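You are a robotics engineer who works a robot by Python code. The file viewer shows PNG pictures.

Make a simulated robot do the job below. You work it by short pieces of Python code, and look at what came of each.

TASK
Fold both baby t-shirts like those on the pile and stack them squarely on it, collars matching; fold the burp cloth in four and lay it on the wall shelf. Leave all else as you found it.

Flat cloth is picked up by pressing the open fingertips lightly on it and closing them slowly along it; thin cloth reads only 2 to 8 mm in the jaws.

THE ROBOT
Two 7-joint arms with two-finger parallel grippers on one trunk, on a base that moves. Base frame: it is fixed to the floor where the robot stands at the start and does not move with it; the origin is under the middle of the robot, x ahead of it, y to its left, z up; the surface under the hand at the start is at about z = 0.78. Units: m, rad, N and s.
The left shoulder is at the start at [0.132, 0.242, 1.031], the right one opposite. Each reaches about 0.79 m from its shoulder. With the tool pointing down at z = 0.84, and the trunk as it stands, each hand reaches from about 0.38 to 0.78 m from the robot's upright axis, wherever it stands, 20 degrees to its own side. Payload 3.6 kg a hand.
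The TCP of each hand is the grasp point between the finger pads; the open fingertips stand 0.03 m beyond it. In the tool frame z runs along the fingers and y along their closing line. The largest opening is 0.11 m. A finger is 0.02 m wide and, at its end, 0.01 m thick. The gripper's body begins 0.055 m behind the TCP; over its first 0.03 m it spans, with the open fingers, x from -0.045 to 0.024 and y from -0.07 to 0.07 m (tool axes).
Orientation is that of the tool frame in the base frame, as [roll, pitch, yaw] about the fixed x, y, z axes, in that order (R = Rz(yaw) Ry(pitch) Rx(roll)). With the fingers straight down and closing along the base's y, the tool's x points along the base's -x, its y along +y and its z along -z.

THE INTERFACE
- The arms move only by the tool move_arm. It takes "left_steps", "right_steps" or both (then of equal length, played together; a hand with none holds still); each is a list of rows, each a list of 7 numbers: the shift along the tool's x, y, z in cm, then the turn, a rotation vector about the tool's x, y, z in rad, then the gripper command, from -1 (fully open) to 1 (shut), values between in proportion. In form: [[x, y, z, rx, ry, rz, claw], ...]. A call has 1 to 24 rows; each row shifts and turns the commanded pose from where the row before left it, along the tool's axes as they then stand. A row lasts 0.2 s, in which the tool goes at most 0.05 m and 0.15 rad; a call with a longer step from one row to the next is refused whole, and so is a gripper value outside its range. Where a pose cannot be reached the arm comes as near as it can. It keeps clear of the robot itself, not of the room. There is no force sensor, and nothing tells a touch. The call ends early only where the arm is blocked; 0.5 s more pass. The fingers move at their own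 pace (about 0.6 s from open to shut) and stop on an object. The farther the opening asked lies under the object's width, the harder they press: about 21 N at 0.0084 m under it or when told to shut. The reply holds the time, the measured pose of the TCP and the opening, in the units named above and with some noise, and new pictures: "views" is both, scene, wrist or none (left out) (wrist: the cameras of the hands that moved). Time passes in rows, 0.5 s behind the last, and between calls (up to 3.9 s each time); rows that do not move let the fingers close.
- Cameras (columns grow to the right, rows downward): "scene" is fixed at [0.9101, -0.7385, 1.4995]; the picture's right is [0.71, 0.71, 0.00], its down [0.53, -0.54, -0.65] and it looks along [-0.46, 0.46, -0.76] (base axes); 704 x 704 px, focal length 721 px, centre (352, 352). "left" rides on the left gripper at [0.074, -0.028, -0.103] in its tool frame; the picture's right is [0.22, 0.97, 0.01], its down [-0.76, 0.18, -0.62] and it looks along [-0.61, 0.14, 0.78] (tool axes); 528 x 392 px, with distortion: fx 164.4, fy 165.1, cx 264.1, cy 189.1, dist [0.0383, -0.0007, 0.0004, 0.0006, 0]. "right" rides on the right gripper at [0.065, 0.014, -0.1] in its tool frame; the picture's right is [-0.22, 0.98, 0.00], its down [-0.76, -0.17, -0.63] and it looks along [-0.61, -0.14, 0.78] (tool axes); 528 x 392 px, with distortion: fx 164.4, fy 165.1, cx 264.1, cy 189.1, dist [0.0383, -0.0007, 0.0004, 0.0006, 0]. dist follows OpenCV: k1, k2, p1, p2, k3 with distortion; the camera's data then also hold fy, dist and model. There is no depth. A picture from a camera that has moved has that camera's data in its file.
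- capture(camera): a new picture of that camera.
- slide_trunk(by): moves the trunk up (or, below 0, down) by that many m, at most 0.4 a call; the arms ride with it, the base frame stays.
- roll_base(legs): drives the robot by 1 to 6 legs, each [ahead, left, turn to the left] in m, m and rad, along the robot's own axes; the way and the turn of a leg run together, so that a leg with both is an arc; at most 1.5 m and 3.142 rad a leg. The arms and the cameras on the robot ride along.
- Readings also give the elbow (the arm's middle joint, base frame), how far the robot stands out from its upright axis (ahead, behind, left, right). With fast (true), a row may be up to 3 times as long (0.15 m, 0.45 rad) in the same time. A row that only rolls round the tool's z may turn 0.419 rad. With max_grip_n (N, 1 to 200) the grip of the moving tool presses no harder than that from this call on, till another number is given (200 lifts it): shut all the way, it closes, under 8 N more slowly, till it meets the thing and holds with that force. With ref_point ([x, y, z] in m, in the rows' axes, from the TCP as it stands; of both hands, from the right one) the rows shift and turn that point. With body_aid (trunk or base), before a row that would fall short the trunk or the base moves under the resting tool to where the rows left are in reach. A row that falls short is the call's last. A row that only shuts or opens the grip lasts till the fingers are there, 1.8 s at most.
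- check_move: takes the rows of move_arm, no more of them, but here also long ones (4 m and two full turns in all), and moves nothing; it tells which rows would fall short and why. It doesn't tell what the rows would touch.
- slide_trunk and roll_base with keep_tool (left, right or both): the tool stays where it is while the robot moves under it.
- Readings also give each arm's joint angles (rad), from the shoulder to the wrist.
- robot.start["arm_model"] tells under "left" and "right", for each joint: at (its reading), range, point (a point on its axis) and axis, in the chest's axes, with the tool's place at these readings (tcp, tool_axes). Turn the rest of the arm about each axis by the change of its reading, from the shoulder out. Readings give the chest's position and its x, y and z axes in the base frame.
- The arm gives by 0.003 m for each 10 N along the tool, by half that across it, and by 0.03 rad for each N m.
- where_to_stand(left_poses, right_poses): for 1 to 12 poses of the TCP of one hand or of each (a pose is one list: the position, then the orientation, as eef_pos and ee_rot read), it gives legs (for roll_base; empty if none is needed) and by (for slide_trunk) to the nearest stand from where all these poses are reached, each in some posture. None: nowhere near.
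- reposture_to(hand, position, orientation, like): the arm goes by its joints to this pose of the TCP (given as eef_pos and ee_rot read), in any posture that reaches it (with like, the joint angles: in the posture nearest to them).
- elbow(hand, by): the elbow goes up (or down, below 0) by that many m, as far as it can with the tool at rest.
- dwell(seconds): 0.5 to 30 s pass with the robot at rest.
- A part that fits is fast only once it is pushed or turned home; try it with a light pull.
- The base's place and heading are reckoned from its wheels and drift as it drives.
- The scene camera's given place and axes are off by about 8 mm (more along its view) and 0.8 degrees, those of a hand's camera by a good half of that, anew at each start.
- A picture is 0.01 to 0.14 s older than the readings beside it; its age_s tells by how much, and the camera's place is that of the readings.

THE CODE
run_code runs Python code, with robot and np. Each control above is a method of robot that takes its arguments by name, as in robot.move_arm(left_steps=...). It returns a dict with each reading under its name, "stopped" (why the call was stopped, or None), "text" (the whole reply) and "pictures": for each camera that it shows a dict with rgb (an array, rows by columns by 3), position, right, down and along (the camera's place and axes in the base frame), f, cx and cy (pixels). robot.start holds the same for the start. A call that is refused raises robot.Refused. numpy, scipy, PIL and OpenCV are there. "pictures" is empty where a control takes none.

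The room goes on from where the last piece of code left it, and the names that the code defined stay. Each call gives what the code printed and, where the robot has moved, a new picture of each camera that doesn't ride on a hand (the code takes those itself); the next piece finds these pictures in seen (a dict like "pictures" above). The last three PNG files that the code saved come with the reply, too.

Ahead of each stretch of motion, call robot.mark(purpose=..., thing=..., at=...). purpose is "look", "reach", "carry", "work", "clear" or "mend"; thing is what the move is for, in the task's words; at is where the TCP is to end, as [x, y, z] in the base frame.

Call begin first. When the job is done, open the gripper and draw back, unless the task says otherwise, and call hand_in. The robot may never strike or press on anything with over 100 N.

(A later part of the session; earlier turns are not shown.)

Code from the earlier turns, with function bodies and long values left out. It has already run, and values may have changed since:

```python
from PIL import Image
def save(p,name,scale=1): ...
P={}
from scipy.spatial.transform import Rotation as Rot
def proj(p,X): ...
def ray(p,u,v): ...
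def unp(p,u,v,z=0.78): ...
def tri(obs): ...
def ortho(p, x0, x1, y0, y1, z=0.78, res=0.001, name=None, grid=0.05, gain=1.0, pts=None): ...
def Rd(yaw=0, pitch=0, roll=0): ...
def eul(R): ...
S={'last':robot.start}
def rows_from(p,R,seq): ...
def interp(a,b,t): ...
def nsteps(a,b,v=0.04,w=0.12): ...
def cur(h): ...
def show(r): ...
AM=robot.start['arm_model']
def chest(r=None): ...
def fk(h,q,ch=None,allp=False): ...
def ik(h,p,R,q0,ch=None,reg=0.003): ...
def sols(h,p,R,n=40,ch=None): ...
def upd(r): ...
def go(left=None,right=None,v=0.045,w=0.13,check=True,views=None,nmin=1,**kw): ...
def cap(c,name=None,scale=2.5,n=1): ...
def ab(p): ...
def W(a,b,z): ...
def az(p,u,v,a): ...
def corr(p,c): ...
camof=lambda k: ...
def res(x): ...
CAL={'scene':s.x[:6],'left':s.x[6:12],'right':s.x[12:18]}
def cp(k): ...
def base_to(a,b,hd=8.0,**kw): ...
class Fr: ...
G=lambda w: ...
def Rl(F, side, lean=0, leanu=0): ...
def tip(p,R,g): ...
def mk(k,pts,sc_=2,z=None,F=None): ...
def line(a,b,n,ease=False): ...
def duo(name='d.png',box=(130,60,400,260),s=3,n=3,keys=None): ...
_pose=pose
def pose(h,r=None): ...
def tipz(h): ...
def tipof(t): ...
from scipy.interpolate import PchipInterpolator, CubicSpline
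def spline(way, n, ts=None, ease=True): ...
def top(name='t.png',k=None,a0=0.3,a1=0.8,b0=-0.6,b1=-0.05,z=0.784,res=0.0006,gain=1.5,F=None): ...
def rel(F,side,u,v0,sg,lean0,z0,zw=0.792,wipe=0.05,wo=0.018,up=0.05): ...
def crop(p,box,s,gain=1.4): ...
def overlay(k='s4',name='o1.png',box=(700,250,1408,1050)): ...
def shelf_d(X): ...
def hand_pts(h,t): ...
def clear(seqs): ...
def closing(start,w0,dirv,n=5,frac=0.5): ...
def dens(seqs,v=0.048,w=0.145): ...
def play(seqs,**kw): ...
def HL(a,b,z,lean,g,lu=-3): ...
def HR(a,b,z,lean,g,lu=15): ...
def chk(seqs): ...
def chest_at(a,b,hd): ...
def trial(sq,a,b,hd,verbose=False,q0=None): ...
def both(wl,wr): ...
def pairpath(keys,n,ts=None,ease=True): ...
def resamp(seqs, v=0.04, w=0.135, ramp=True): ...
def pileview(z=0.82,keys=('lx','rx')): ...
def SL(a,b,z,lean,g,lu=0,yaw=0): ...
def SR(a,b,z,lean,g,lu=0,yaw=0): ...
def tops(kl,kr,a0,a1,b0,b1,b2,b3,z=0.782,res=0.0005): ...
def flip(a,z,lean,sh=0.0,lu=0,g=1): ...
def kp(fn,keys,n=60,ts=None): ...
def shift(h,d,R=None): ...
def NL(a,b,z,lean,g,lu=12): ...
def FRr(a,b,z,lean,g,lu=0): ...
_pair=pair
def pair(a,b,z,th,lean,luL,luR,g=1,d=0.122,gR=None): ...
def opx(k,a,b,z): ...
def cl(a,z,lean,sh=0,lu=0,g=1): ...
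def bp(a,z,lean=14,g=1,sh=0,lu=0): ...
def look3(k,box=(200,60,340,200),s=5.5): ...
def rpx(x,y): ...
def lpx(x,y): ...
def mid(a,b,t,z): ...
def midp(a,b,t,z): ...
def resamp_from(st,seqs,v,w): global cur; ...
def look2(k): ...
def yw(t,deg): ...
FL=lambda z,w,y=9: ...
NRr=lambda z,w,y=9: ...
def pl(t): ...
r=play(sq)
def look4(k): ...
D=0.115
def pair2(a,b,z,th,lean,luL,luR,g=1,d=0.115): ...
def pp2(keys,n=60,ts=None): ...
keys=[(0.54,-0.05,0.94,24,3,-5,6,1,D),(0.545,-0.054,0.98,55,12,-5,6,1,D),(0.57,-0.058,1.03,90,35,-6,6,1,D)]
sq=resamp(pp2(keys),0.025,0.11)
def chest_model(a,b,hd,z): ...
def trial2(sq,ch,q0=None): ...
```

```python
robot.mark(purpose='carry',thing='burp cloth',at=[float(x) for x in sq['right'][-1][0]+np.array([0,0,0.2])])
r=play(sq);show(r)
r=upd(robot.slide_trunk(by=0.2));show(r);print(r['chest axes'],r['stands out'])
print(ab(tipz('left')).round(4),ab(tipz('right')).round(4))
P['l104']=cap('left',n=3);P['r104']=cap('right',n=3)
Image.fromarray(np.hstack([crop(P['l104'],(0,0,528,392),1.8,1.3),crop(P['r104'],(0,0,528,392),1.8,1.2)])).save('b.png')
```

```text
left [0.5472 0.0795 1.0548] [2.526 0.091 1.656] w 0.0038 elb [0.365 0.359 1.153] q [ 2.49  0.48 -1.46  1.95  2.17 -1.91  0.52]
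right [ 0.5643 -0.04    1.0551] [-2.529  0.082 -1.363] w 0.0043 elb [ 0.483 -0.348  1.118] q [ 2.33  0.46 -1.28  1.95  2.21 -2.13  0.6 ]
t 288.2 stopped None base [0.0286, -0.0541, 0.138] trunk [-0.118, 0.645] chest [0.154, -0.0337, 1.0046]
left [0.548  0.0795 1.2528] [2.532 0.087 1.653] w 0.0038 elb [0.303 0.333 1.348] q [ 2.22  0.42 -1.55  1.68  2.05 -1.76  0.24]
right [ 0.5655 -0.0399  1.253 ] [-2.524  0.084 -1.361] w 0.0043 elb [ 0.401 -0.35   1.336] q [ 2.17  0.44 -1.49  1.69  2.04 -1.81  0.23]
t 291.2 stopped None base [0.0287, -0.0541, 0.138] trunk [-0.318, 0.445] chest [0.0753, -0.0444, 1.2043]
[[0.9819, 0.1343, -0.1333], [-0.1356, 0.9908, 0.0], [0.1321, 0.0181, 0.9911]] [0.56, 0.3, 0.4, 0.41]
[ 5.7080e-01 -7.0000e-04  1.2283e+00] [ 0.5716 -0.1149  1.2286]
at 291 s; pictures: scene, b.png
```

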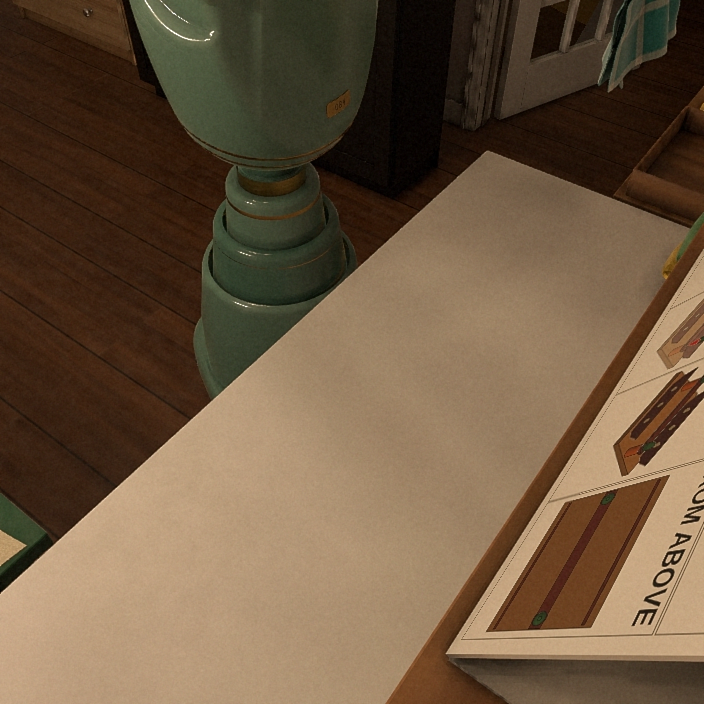

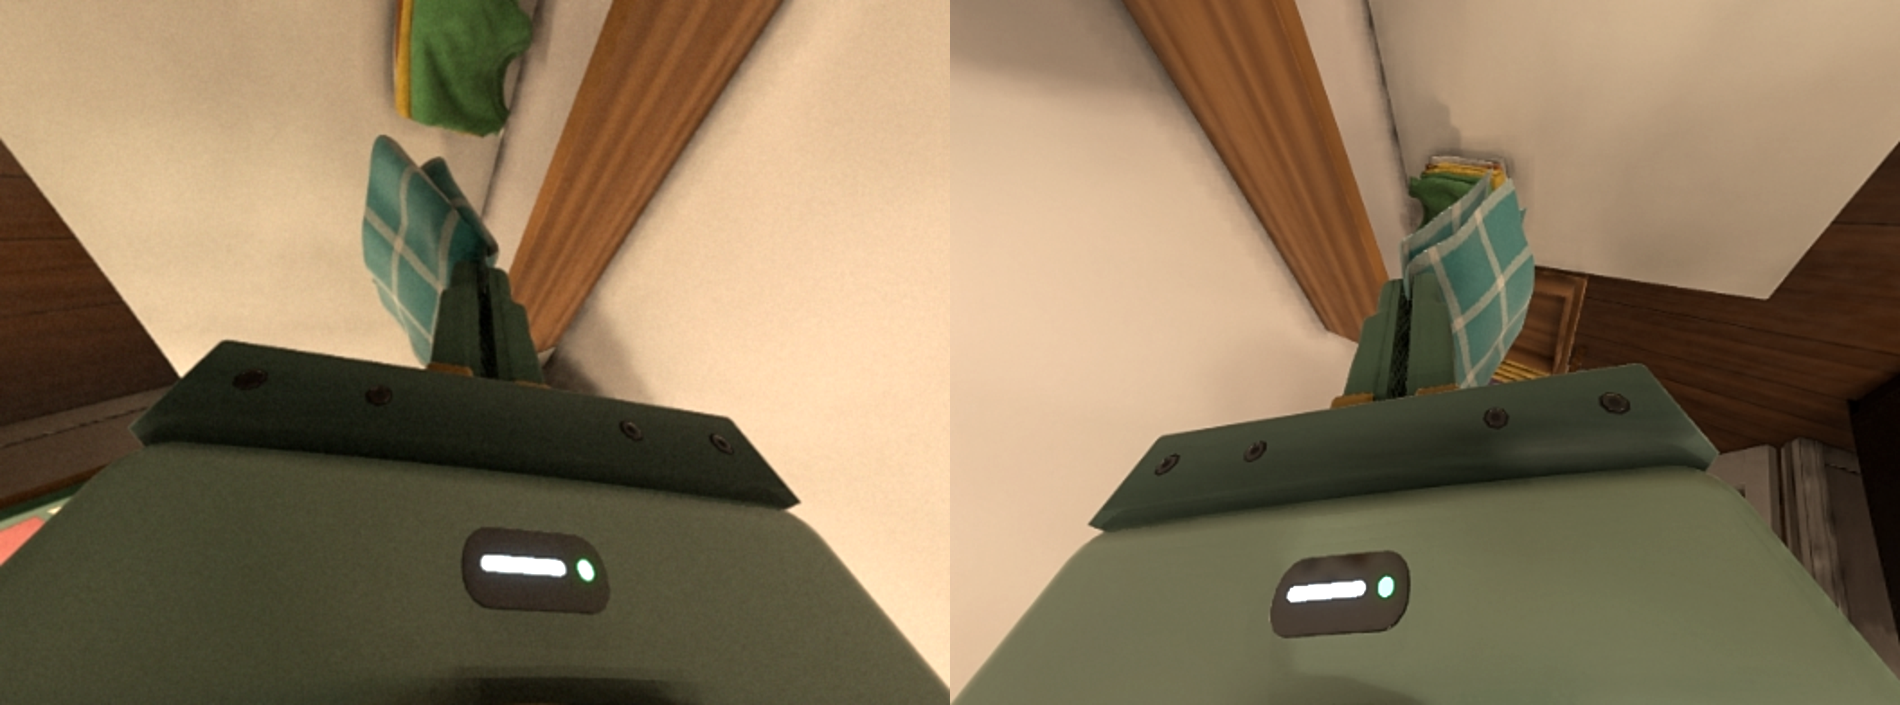

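```python
robot.mark(purpose='carry',thing='burp cloth',at=[float(x) for x in W(0.64,-0.147,1.253)])
r=base_to(0.105,-0.09,7.9);show(r)
print(ab(tipz('left')).round(4),ab(tipz('right')).round(4))
P['l105']=cap('left',n=3);P['r105']=cap('right',n=3)
Image.fromarray(np.hstack([crop(P['l105'],(0,0,528,392),1.8,1.3),crop(P['r105'],(0,0,528,392),1.8,1.2)])).save('b.png')
def azmap(k,b0,b1,z=1.11): return top(None,k,0.68,1.0,b0,b1,z=z,res=0.0007,gain=1.3)
Image.fromarray(np.vstack([np.hstack([azmap('l104',-0.35,0.25),azmap('r104',-0.35,0.25)]),np.hstack([azmap('l105',-0.35,0.25),azmap('r105',-0.35,0.25)])])).save('t2.png')
for k in ['l104','r104','l105','r105']: print(k,ab(cp(k)['position']).round(3))
```

```text
base [ 0.1012 -0.0841  0.    ] 7.505747116213785 None
left [0.6347 0.0575 1.254 ] [2.531 0.087 1.651] w 0.0038 elb [0.391 0.312 1.348] q [ 2.22  0.42 -1.55  1.68  2.06 -1.76  0.24]
right [ 0.6521 -0.0621  1.2539] [-2.524  0.084 -1.363] w 0.0043 elb [ 0.488 -0.372  1.336] q [ 2.17  0.44 -1.49  1.69  2.04 -1.81  0.23]
t 293.3 stopped None base [0.1119, -0.0692, 0.131] trunk [-0.318, 0.445] chest [0.1623, -0.0655, 1.2046]
[ 0.6536 -0.0345  1.2295] [ 0.6543 -0.149   1.2295]
l104 [0.487 0.078 1.318]
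r104 [ 0.486 -0.2    1.313]
l105 [0.57  0.045 1.318]
r105 [ 0.568 -0.234  1.313]
at 293 s; pictures: scene, b.png, t2.png
```

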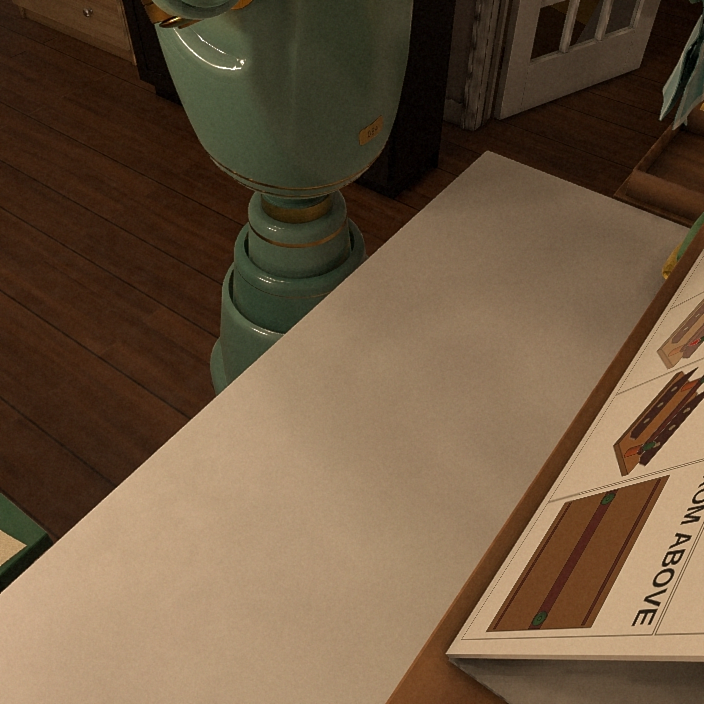

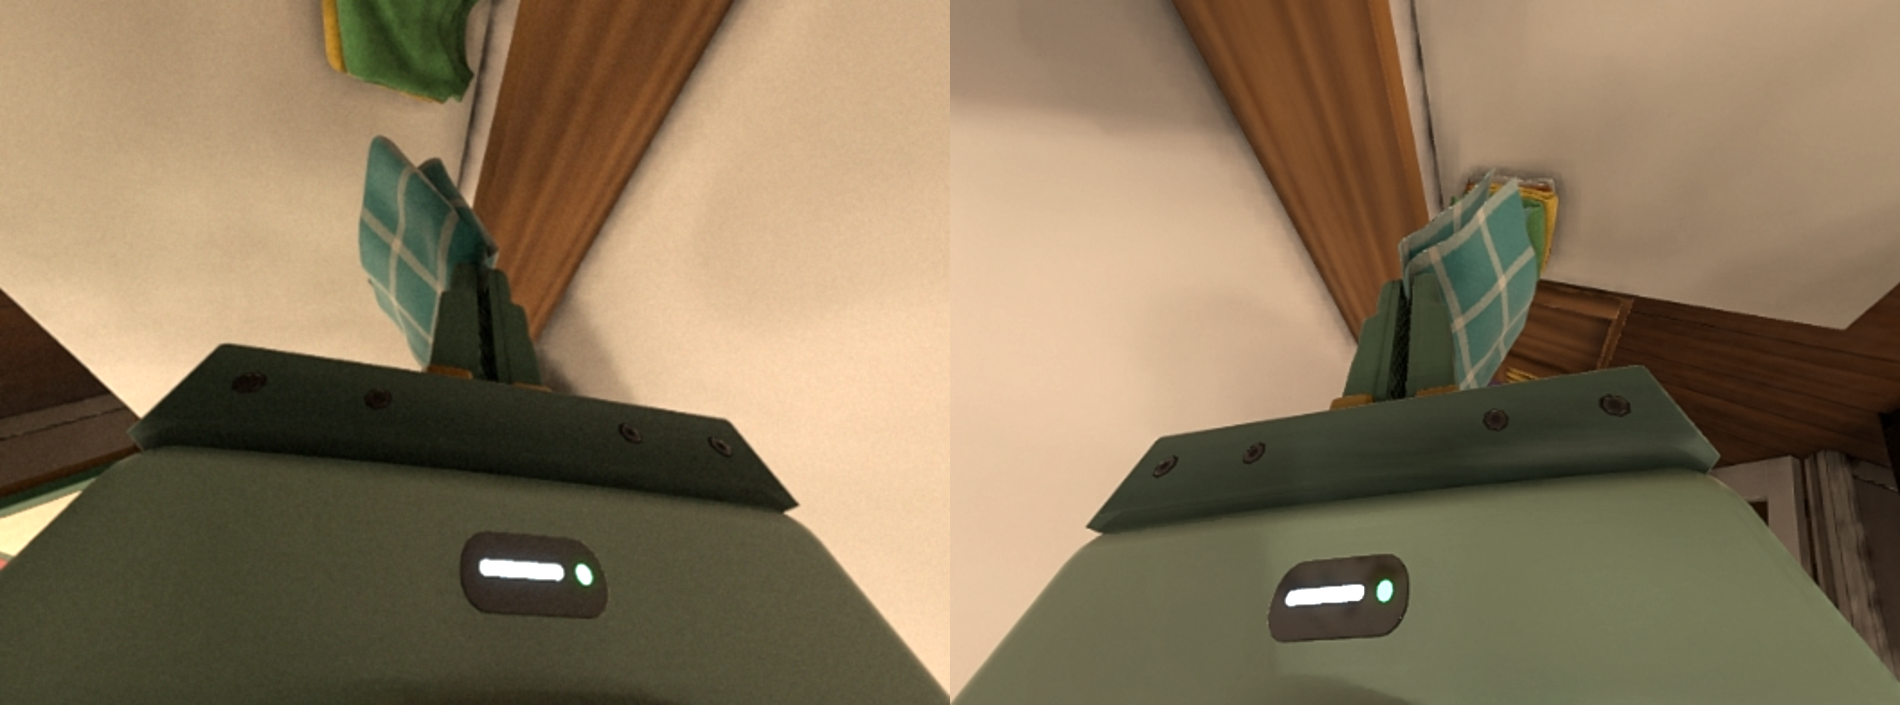

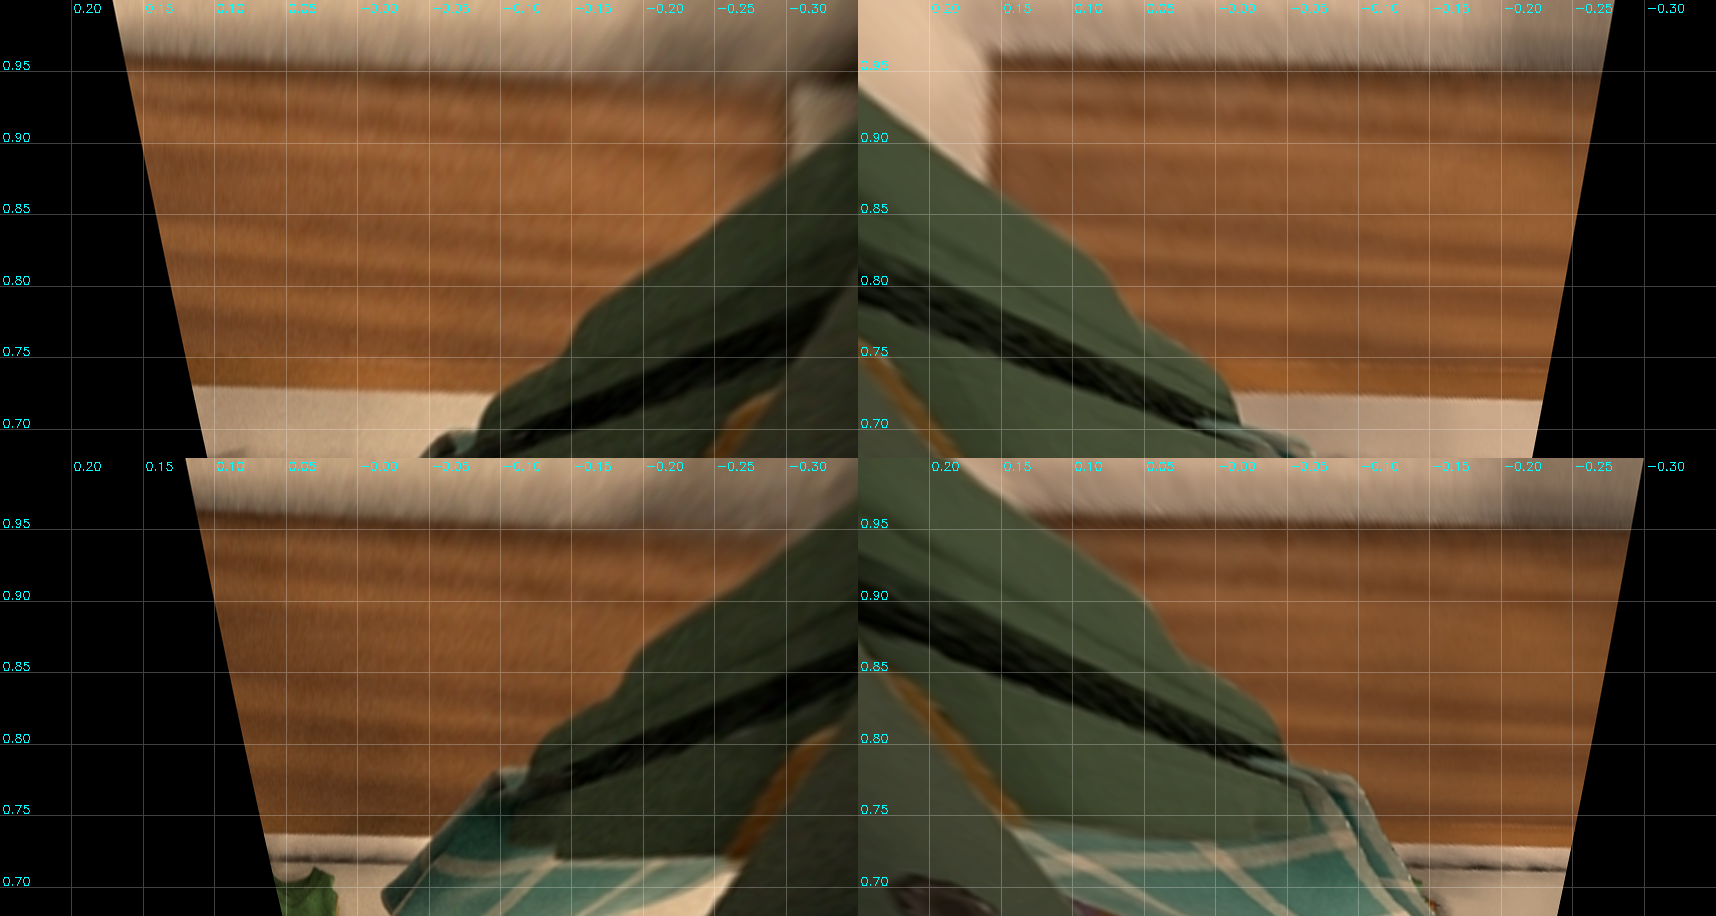

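```python
bc=-0.086
keys=[(0.654,-0.092,1.2295,90,35,-6,6,1,D),(0.70,-0.09,1.262,90,42,-6,6,1,D),(0.79,bc,1.268,90,52,-6,6,1,D),(0.865,bc,1.255,90,56,-6,6,1,D)]
sq=resamp(pp2(keys,60,ts=[0,0.25,0.65,1]),0.024,0.1);print(len(sq['left']));clear(sq);chk(sq);print(trial2(sq,chest()))
for h in sq: print(h,[ab(X).round(3) for X,_ in hand_pts(h,sq[h][-1])[-1:]])
```

```text
11
left shelf 0.125 table 0.464 wall 0.073
right shelf 0.125 table 0.464 wall 0.073
hands 0.043
every row is in reach
[('l', 0.0, array([0.92, 0.56])), ('r', 0.0, array([0.89, 0.53]))]
left [array([0.746, 0.059, 1.301])]
right [array([ 0.756, -0.222,  1.312])]
at 295 s; pictures: scene
```

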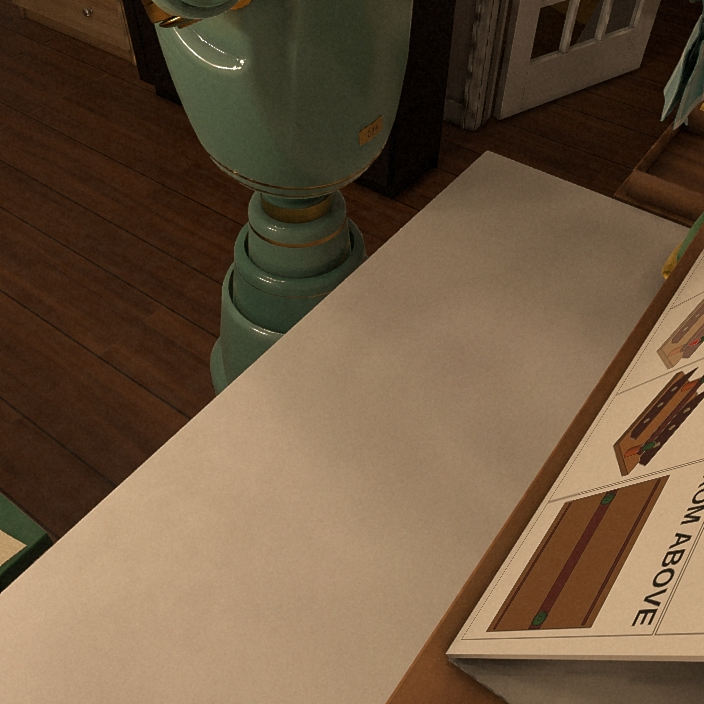

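```python
robot.mark(purpose='carry',thing='burp cloth',at=[float(x) for x in sq['right'][-1][0]])
r=play(sq);show(r)
print(ab(tipz('left')).round(4),ab(tipz('right')).round(4))
P['l106']=cap('left',n=3);P['r106']=cap('right',n=3)
Image.fromarray(np.hstack([crop(P['l106'],(0,0,528,392),1.8,1.3),crop(P['r106'],(0,0,528,392),1.8,1.2)])).save('b.png')
Image.fromarray(np.vstack([np.hstack([azmap('l105',-0.35,0.25),azmap('r105',-0.35,0.25)]),np.hstack([azmap('l106',-0.35,0.25),azmap('r106',-0.35,0.25)])])).save('t2.png')
for k in ['l106','r106']: print(k,ab(cp(k)['position']).round(3))
```

```text
left [0.8354 0.0923 1.2719] [2.161 0.059 1.623] w 0.0038 elb [0.443 0.237 1.291] q [ 1.98  0.16 -1.45  0.92  1.42 -1.29 -0.4 ]
right [ 0.8516 -0.0282  1.2718] [-2.164  0.057 -1.34 ] w 0.0043 elb [ 0.513 -0.272  1.286] q [ 1.96  0.12 -1.39  0.89  1.4  -1.31 -0.42]
t 297.3 stopped None base [0.1117, -0.0692, 0.131] trunk [-0.318, 0.445] chest [0.1618, -0.0653, 1.2046]
[ 0.8649 -0.028   1.2552] [ 0.8641 -0.1432  1.2551]
l106 [0.763 0.049 1.314]
r106 [ 0.754 -0.226  1.303]
at 297 s; pictures: scene, b.png, t2.png
```

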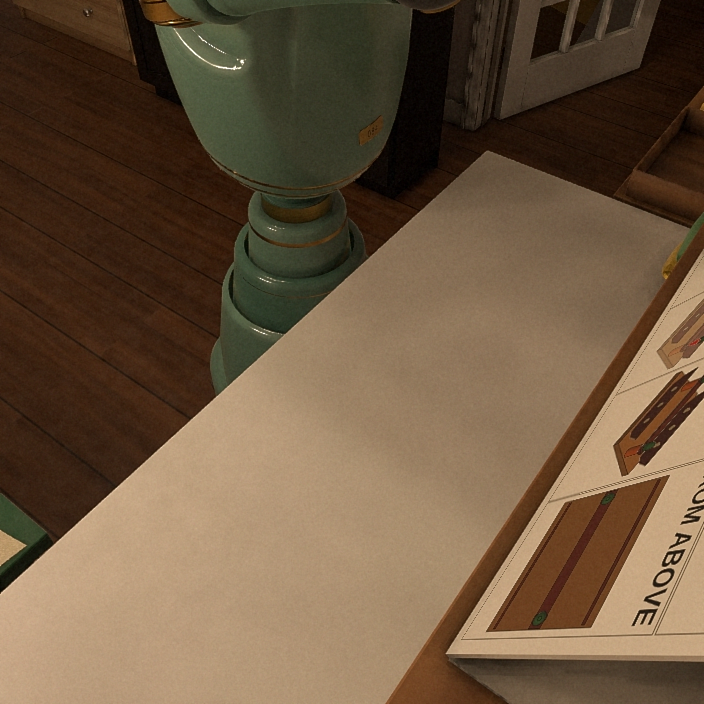

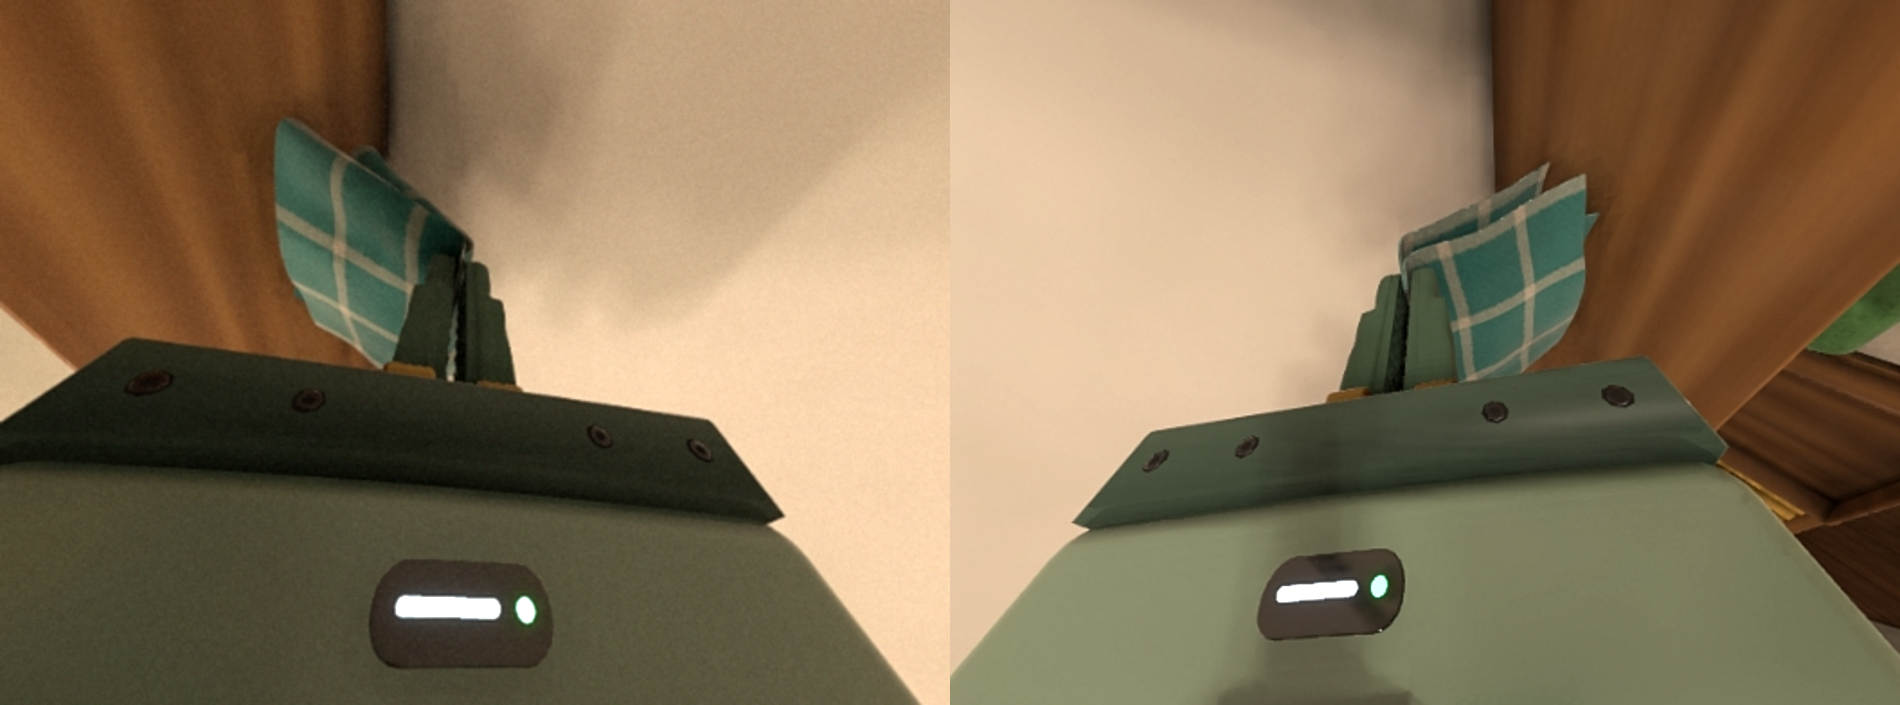

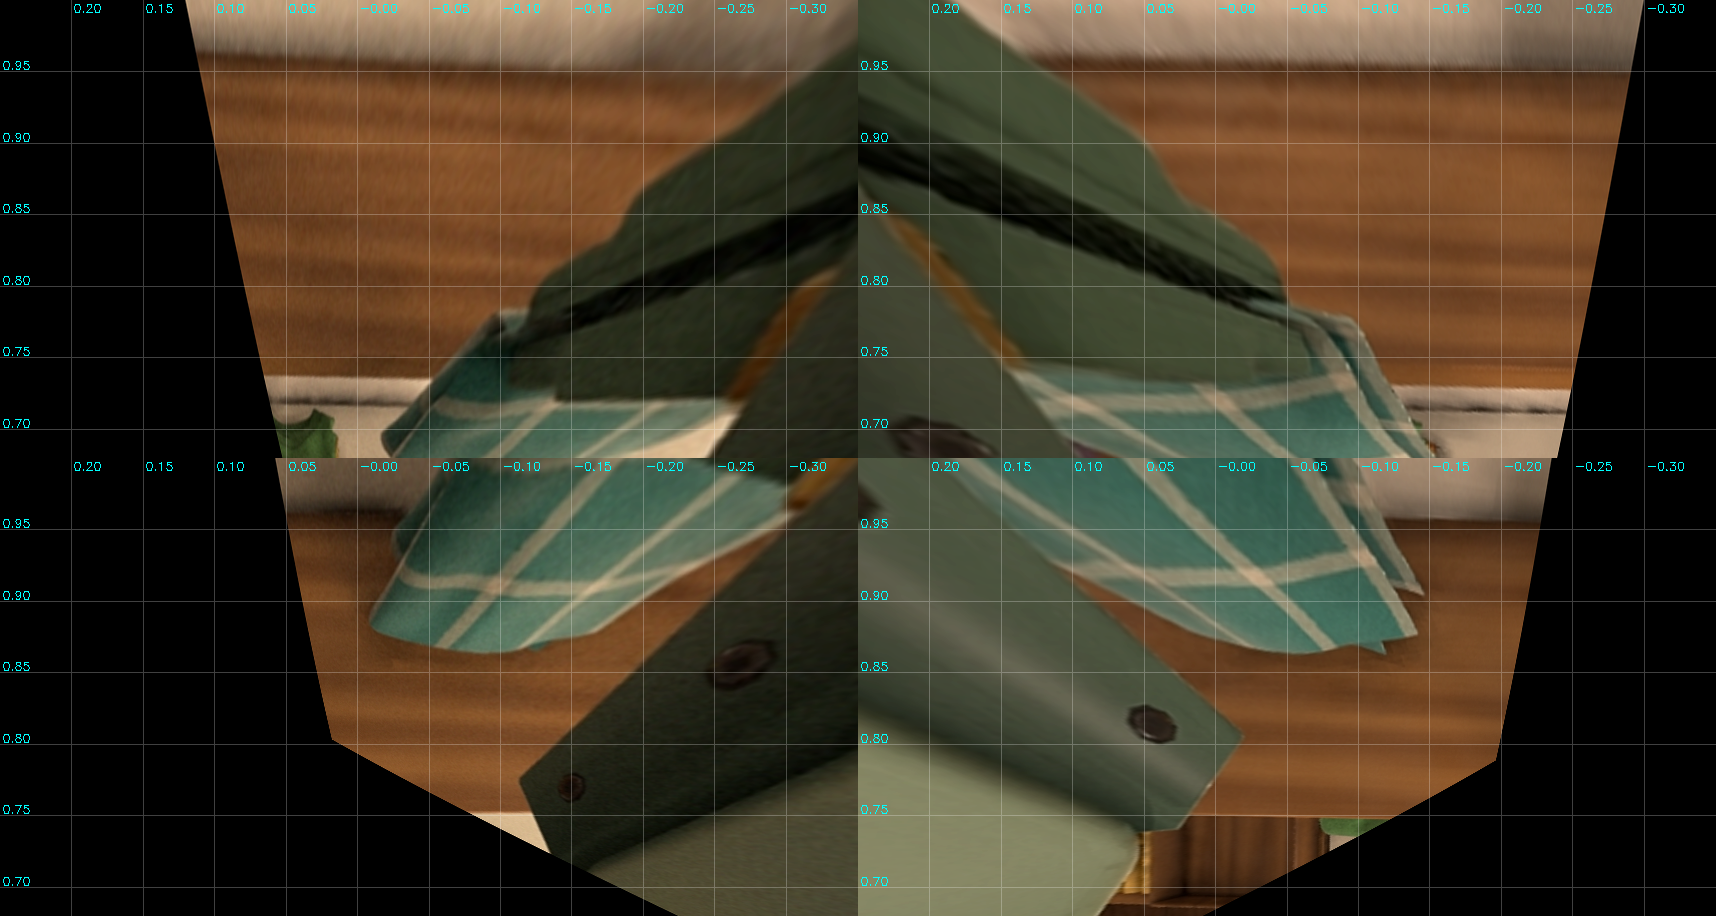

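```python
P['l107']=cap('left',n=3);P['r107']=cap('right',n=3)
for h,k in (('left','l107'),('right','r107'),('left','l106')):
    p_,R_=_pose(h);print(k,(R_.T@(np.array(P[k]['position'])-p_)).round(4),(R_.T@np.array(P[k]['along'])).round(3),P[k].get('age_s'))
Image.fromarray(np.vstack([np.hstack([crop(P[k],(0,0,528,392),1.2,1.3) for k in ks_]) for ks_ in (('l105','l106','l107'),('r105','r106','r107'))])).save('b.png')
print(CAL)
```

```text
l107 [ 0.0651 -0.0107 -0.1001] [-0.617  0.144  0.774] 0.118
r107 [ 0.066   0.0217 -0.0965] [-0.611 -0.142  0.779] 0.118
l106 [ 0.0652 -0.0106 -0.1003] [-0.617  0.144  0.774] 0.117
{'scene': array([ 0.0083783 ,  0.00400202, -0.0076601 ,  0.00205265, -0.00042473,
       -0.00157346]), 'left': array([ 1.19621379e-02,  1.39543005e-02, -9.00514862e-05,  2.27472485e-03,
       -2.35065765e-03,  5.89903190e-03]), 'right': array([-0.00540892,  0.00085242, -0.00911145, -0.00011389, -0.00318142,
       -0.00174431])}
at 299 s; pictures: b.png
```

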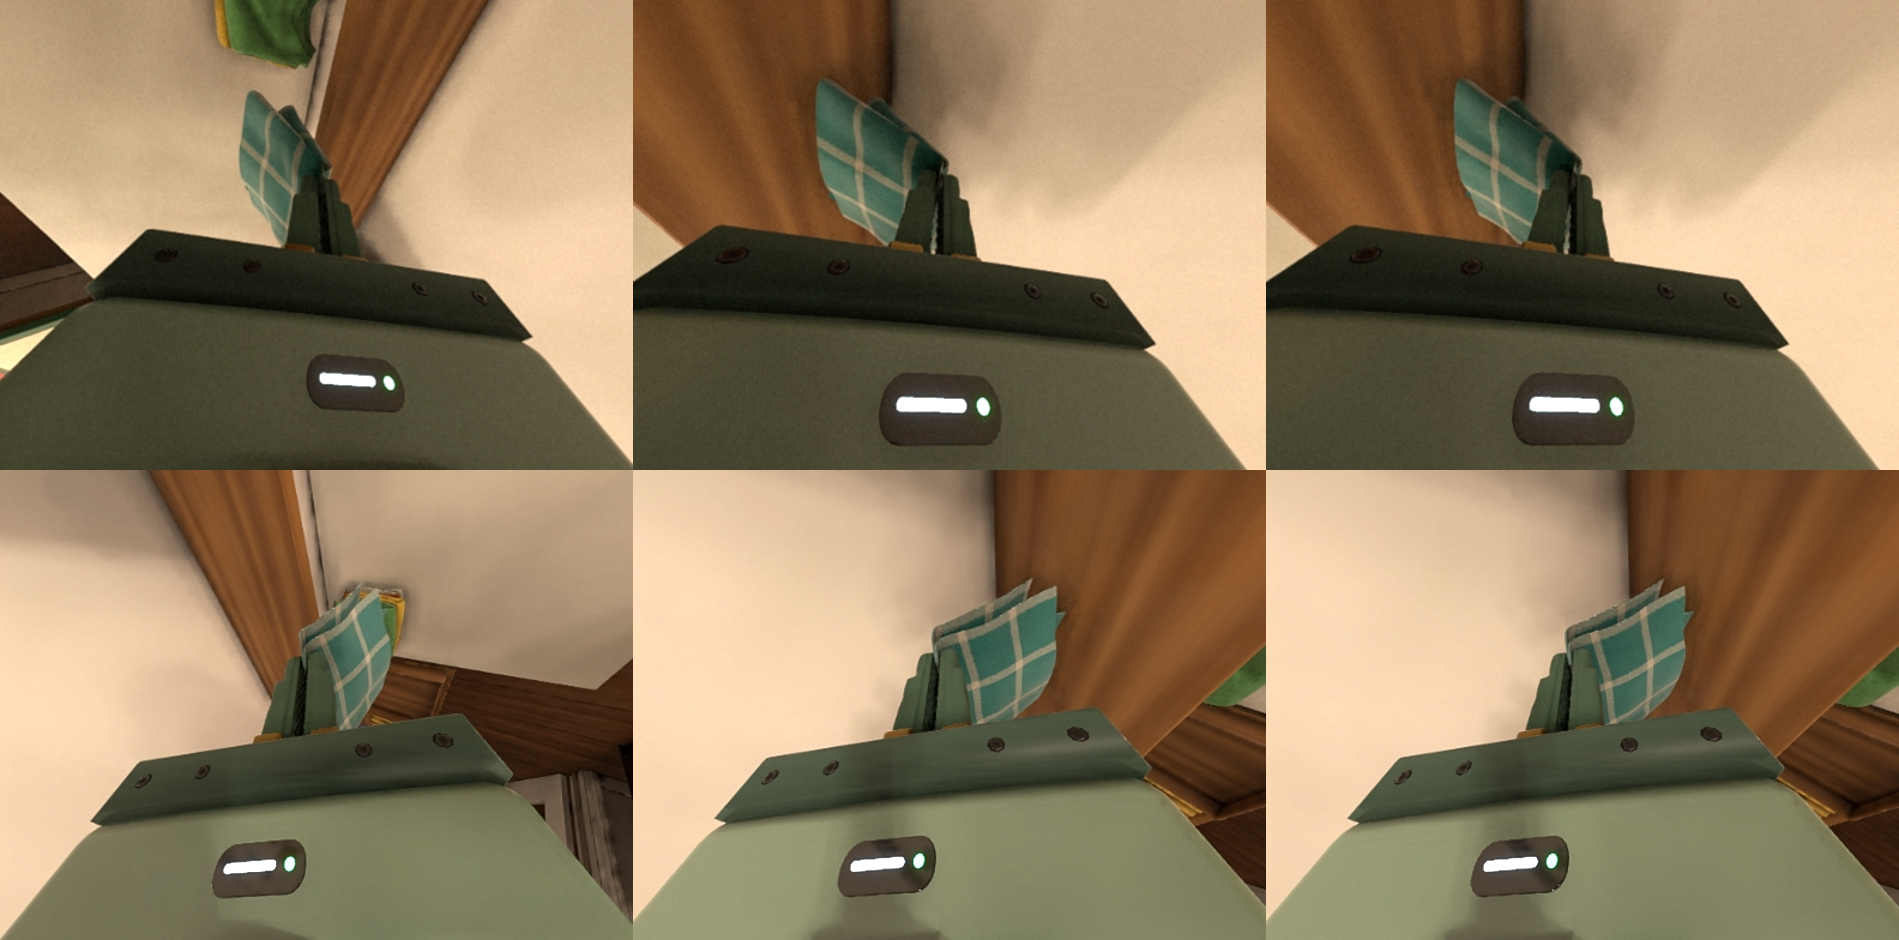

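```python
K=lambda a,z,l,g=1:(a,bc,z,90,l,-6,6,g,D)
keys=[K(0.865,1.255,56),K(0.897,1.247,62),K(0.904,1.228,64),K(0.888,1.210,63),K(0.868,1.196,62),K(0.852,1.181,61)]
sq=resamp(pp2(keys,80,ts=[0,0.27,0.44,0.64,0.83,1]),0.014,0.06);print(len(sq['left']));clear(sq);print(trial2(sq,chest()))
robot.mark(purpose='carry',thing='burp cloth',at=[float(x) for x in pair2(*K(0.805,1.125,55))[1][0]])
r=play(sq);show(r)
def look5(k,z=1.112):
    P['l'+k]=cap('left',n=3);P['r'+k]=cap('right',n=3)
    Image.fromarray(np.hstack([crop(P['l'+k],(70,0,370,240),3.1,1.5),crop(P['r'+k],(158,0,458,240),3.1,1.4)])).save('b.png')
    Image.fromarray(np.hstack([top(None,h+k,0.72,0.98,-0.22,0.05,z=z,res=0.00035,gain=1.5) for h in 'lr'])).save('t2.png')
    print(ab(tipz('left')).round(4),ab(tipz('right')).round(4))
look5('108')
```

```text
10
left shelf 0.042 table 0.381 wall 0.035
right shelf 0.042 table 0.381 wall 0.035
hands 0.043
[('l', 0.0, array([0.8 , 0.51])), ('r', 0.0, array([0.77, 0.48]))]
left [0.8213 0.089  1.1966] [2.07  0.051 1.62 ] w 0.0038 elb [0.44  0.278 1.255] q [ 1.88  0.29 -1.57  1.25  1.15 -1.19 -0.1 ]
right [ 0.8386 -0.0303  1.1957] [-2.067  0.051 -1.342] w 0.0043 elb [ 0.523 -0.315  1.246] q [ 1.84  0.26 -1.51  1.23  1.12 -1.22 -0.13]
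t 302.0 stopped None base [0.1117, -0.0692, 0.131] trunk [-0.318, 0.445] chest [0.1619, -0.0654, 1.2046]
[ 0.8519 -0.0293  1.1823] [ 0.8524 -0.1436  1.1814]
at 302 s; pictures: scene, b.png, t2.png
```

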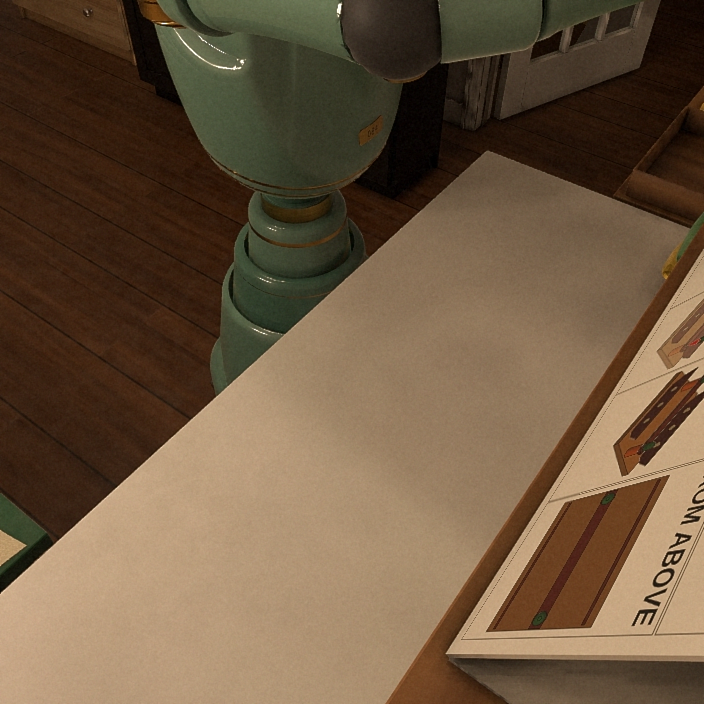

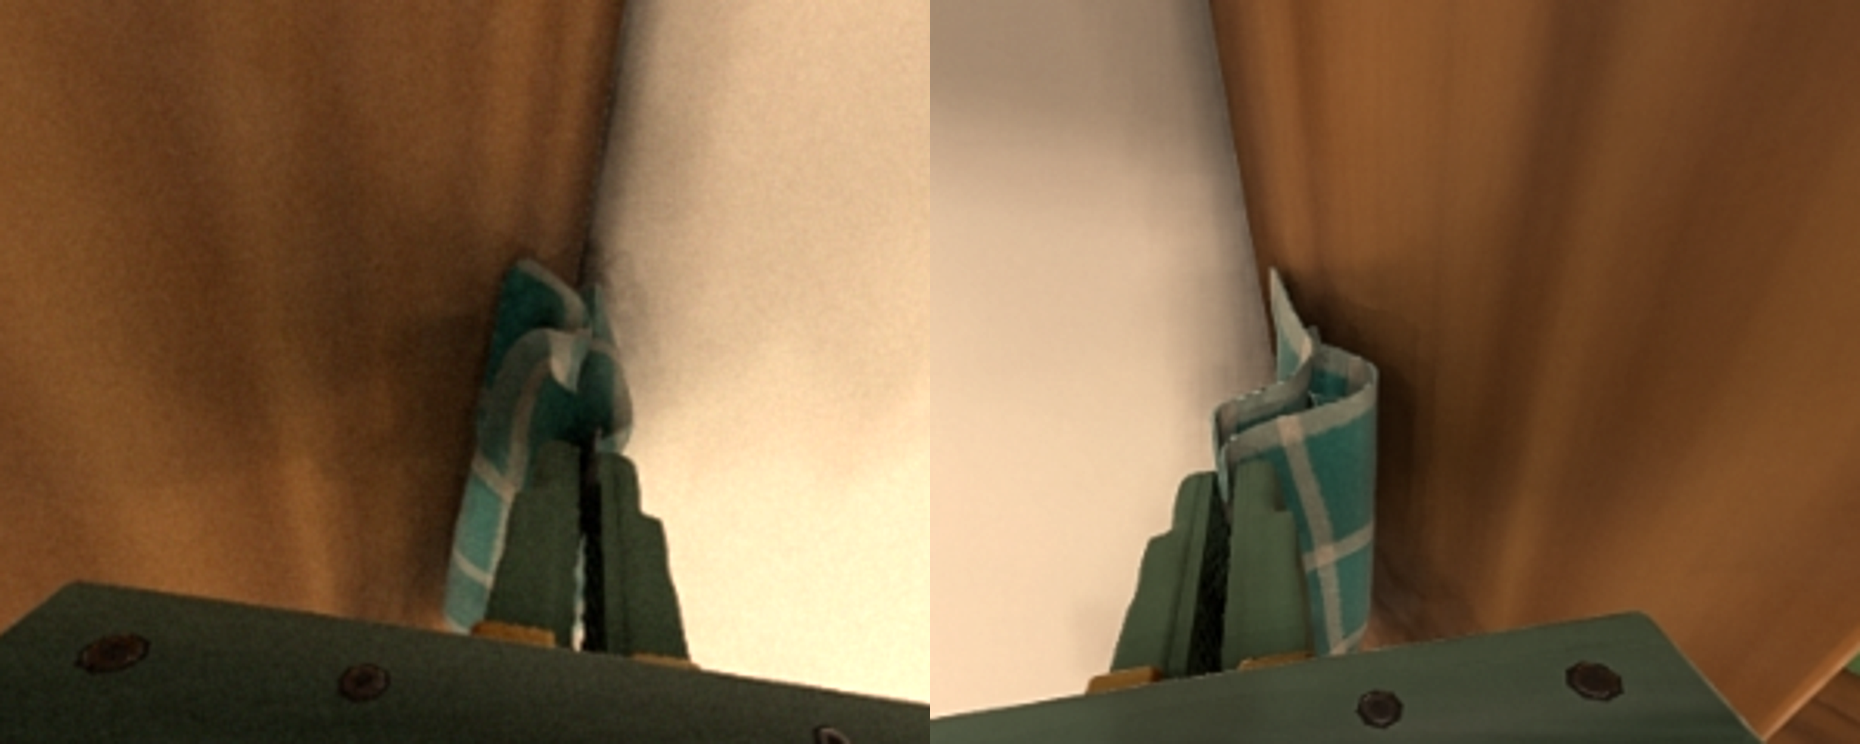

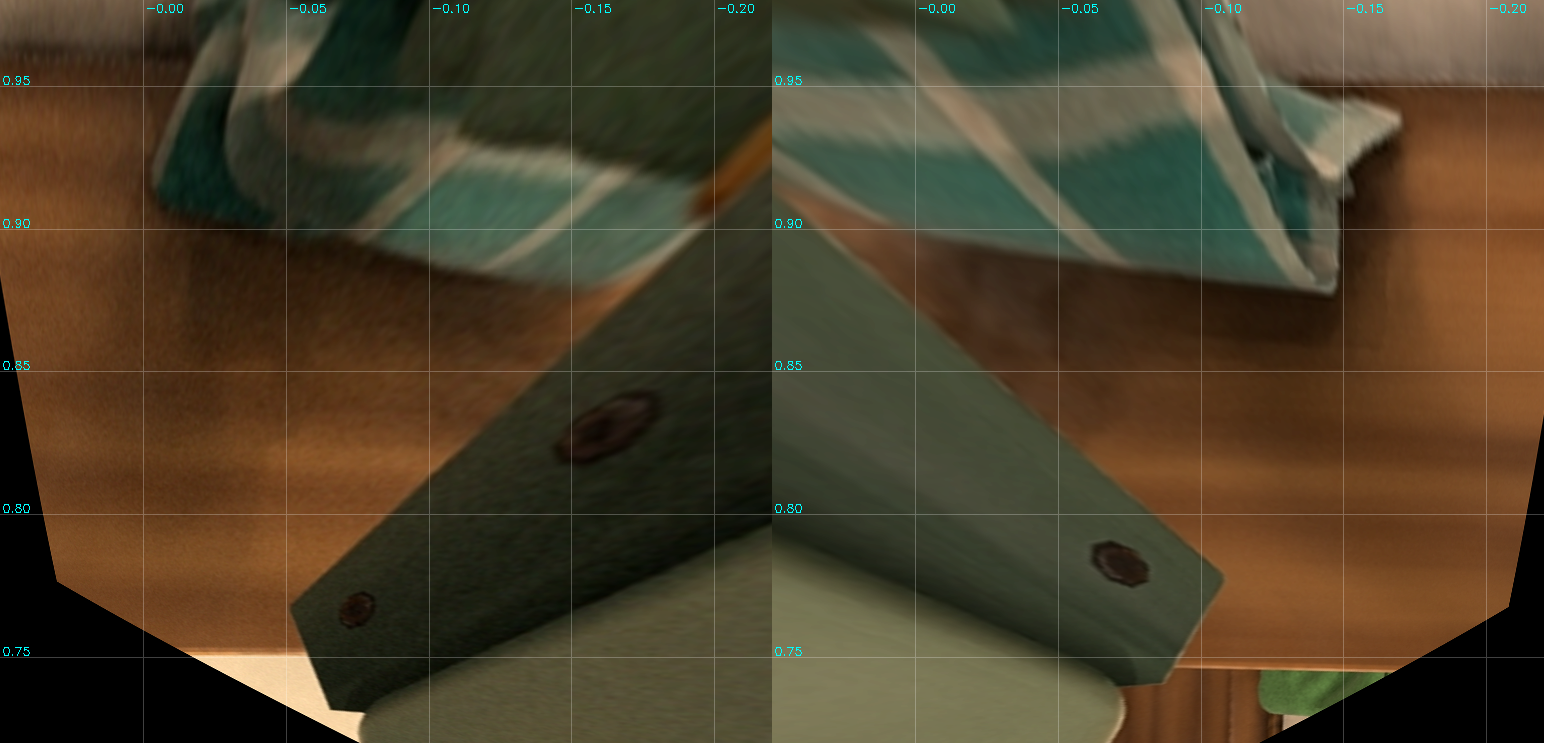

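```python
keys=[K(0.852,1.181,61),K(0.828,1.158,60),K(0.810,1.138,59),K(0.799,1.123,58)]
sq=resamp(pp2(keys,60),0.015,0.06);print(len(sq['left']));clear(sq)
r=play(sq);show(r)
look5('109')
```

```text
7
left shelf 0.033 table 0.328 wall 0.09
right shelf 0.033 table 0.328 wall 0.09
hands 0.043
left [0.7692 0.0831 1.1386] [2.131 0.054 1.62 ] w 0.0038 elb [0.43  0.31  1.234] q [ 1.81  0.4  -1.6   1.54  1.11 -1.32  0.12]
right [ 0.7861 -0.0371  1.1402] [-2.126  0.054 -1.342] w 0.0043 elb [ 0.522 -0.348  1.227] q [ 1.78  0.37 -1.56  1.52  1.09 -1.35  0.1 ]
t 304.0 stopped None base [0.1117, -0.0692, 0.131] trunk [-0.318, 0.445] chest [0.1614, -0.0654, 1.2045]
[ 0.7985 -0.0279  1.1227] [ 0.7986 -0.143   1.1244]
at 304 s; pictures: scene, b.png, t2.png
```

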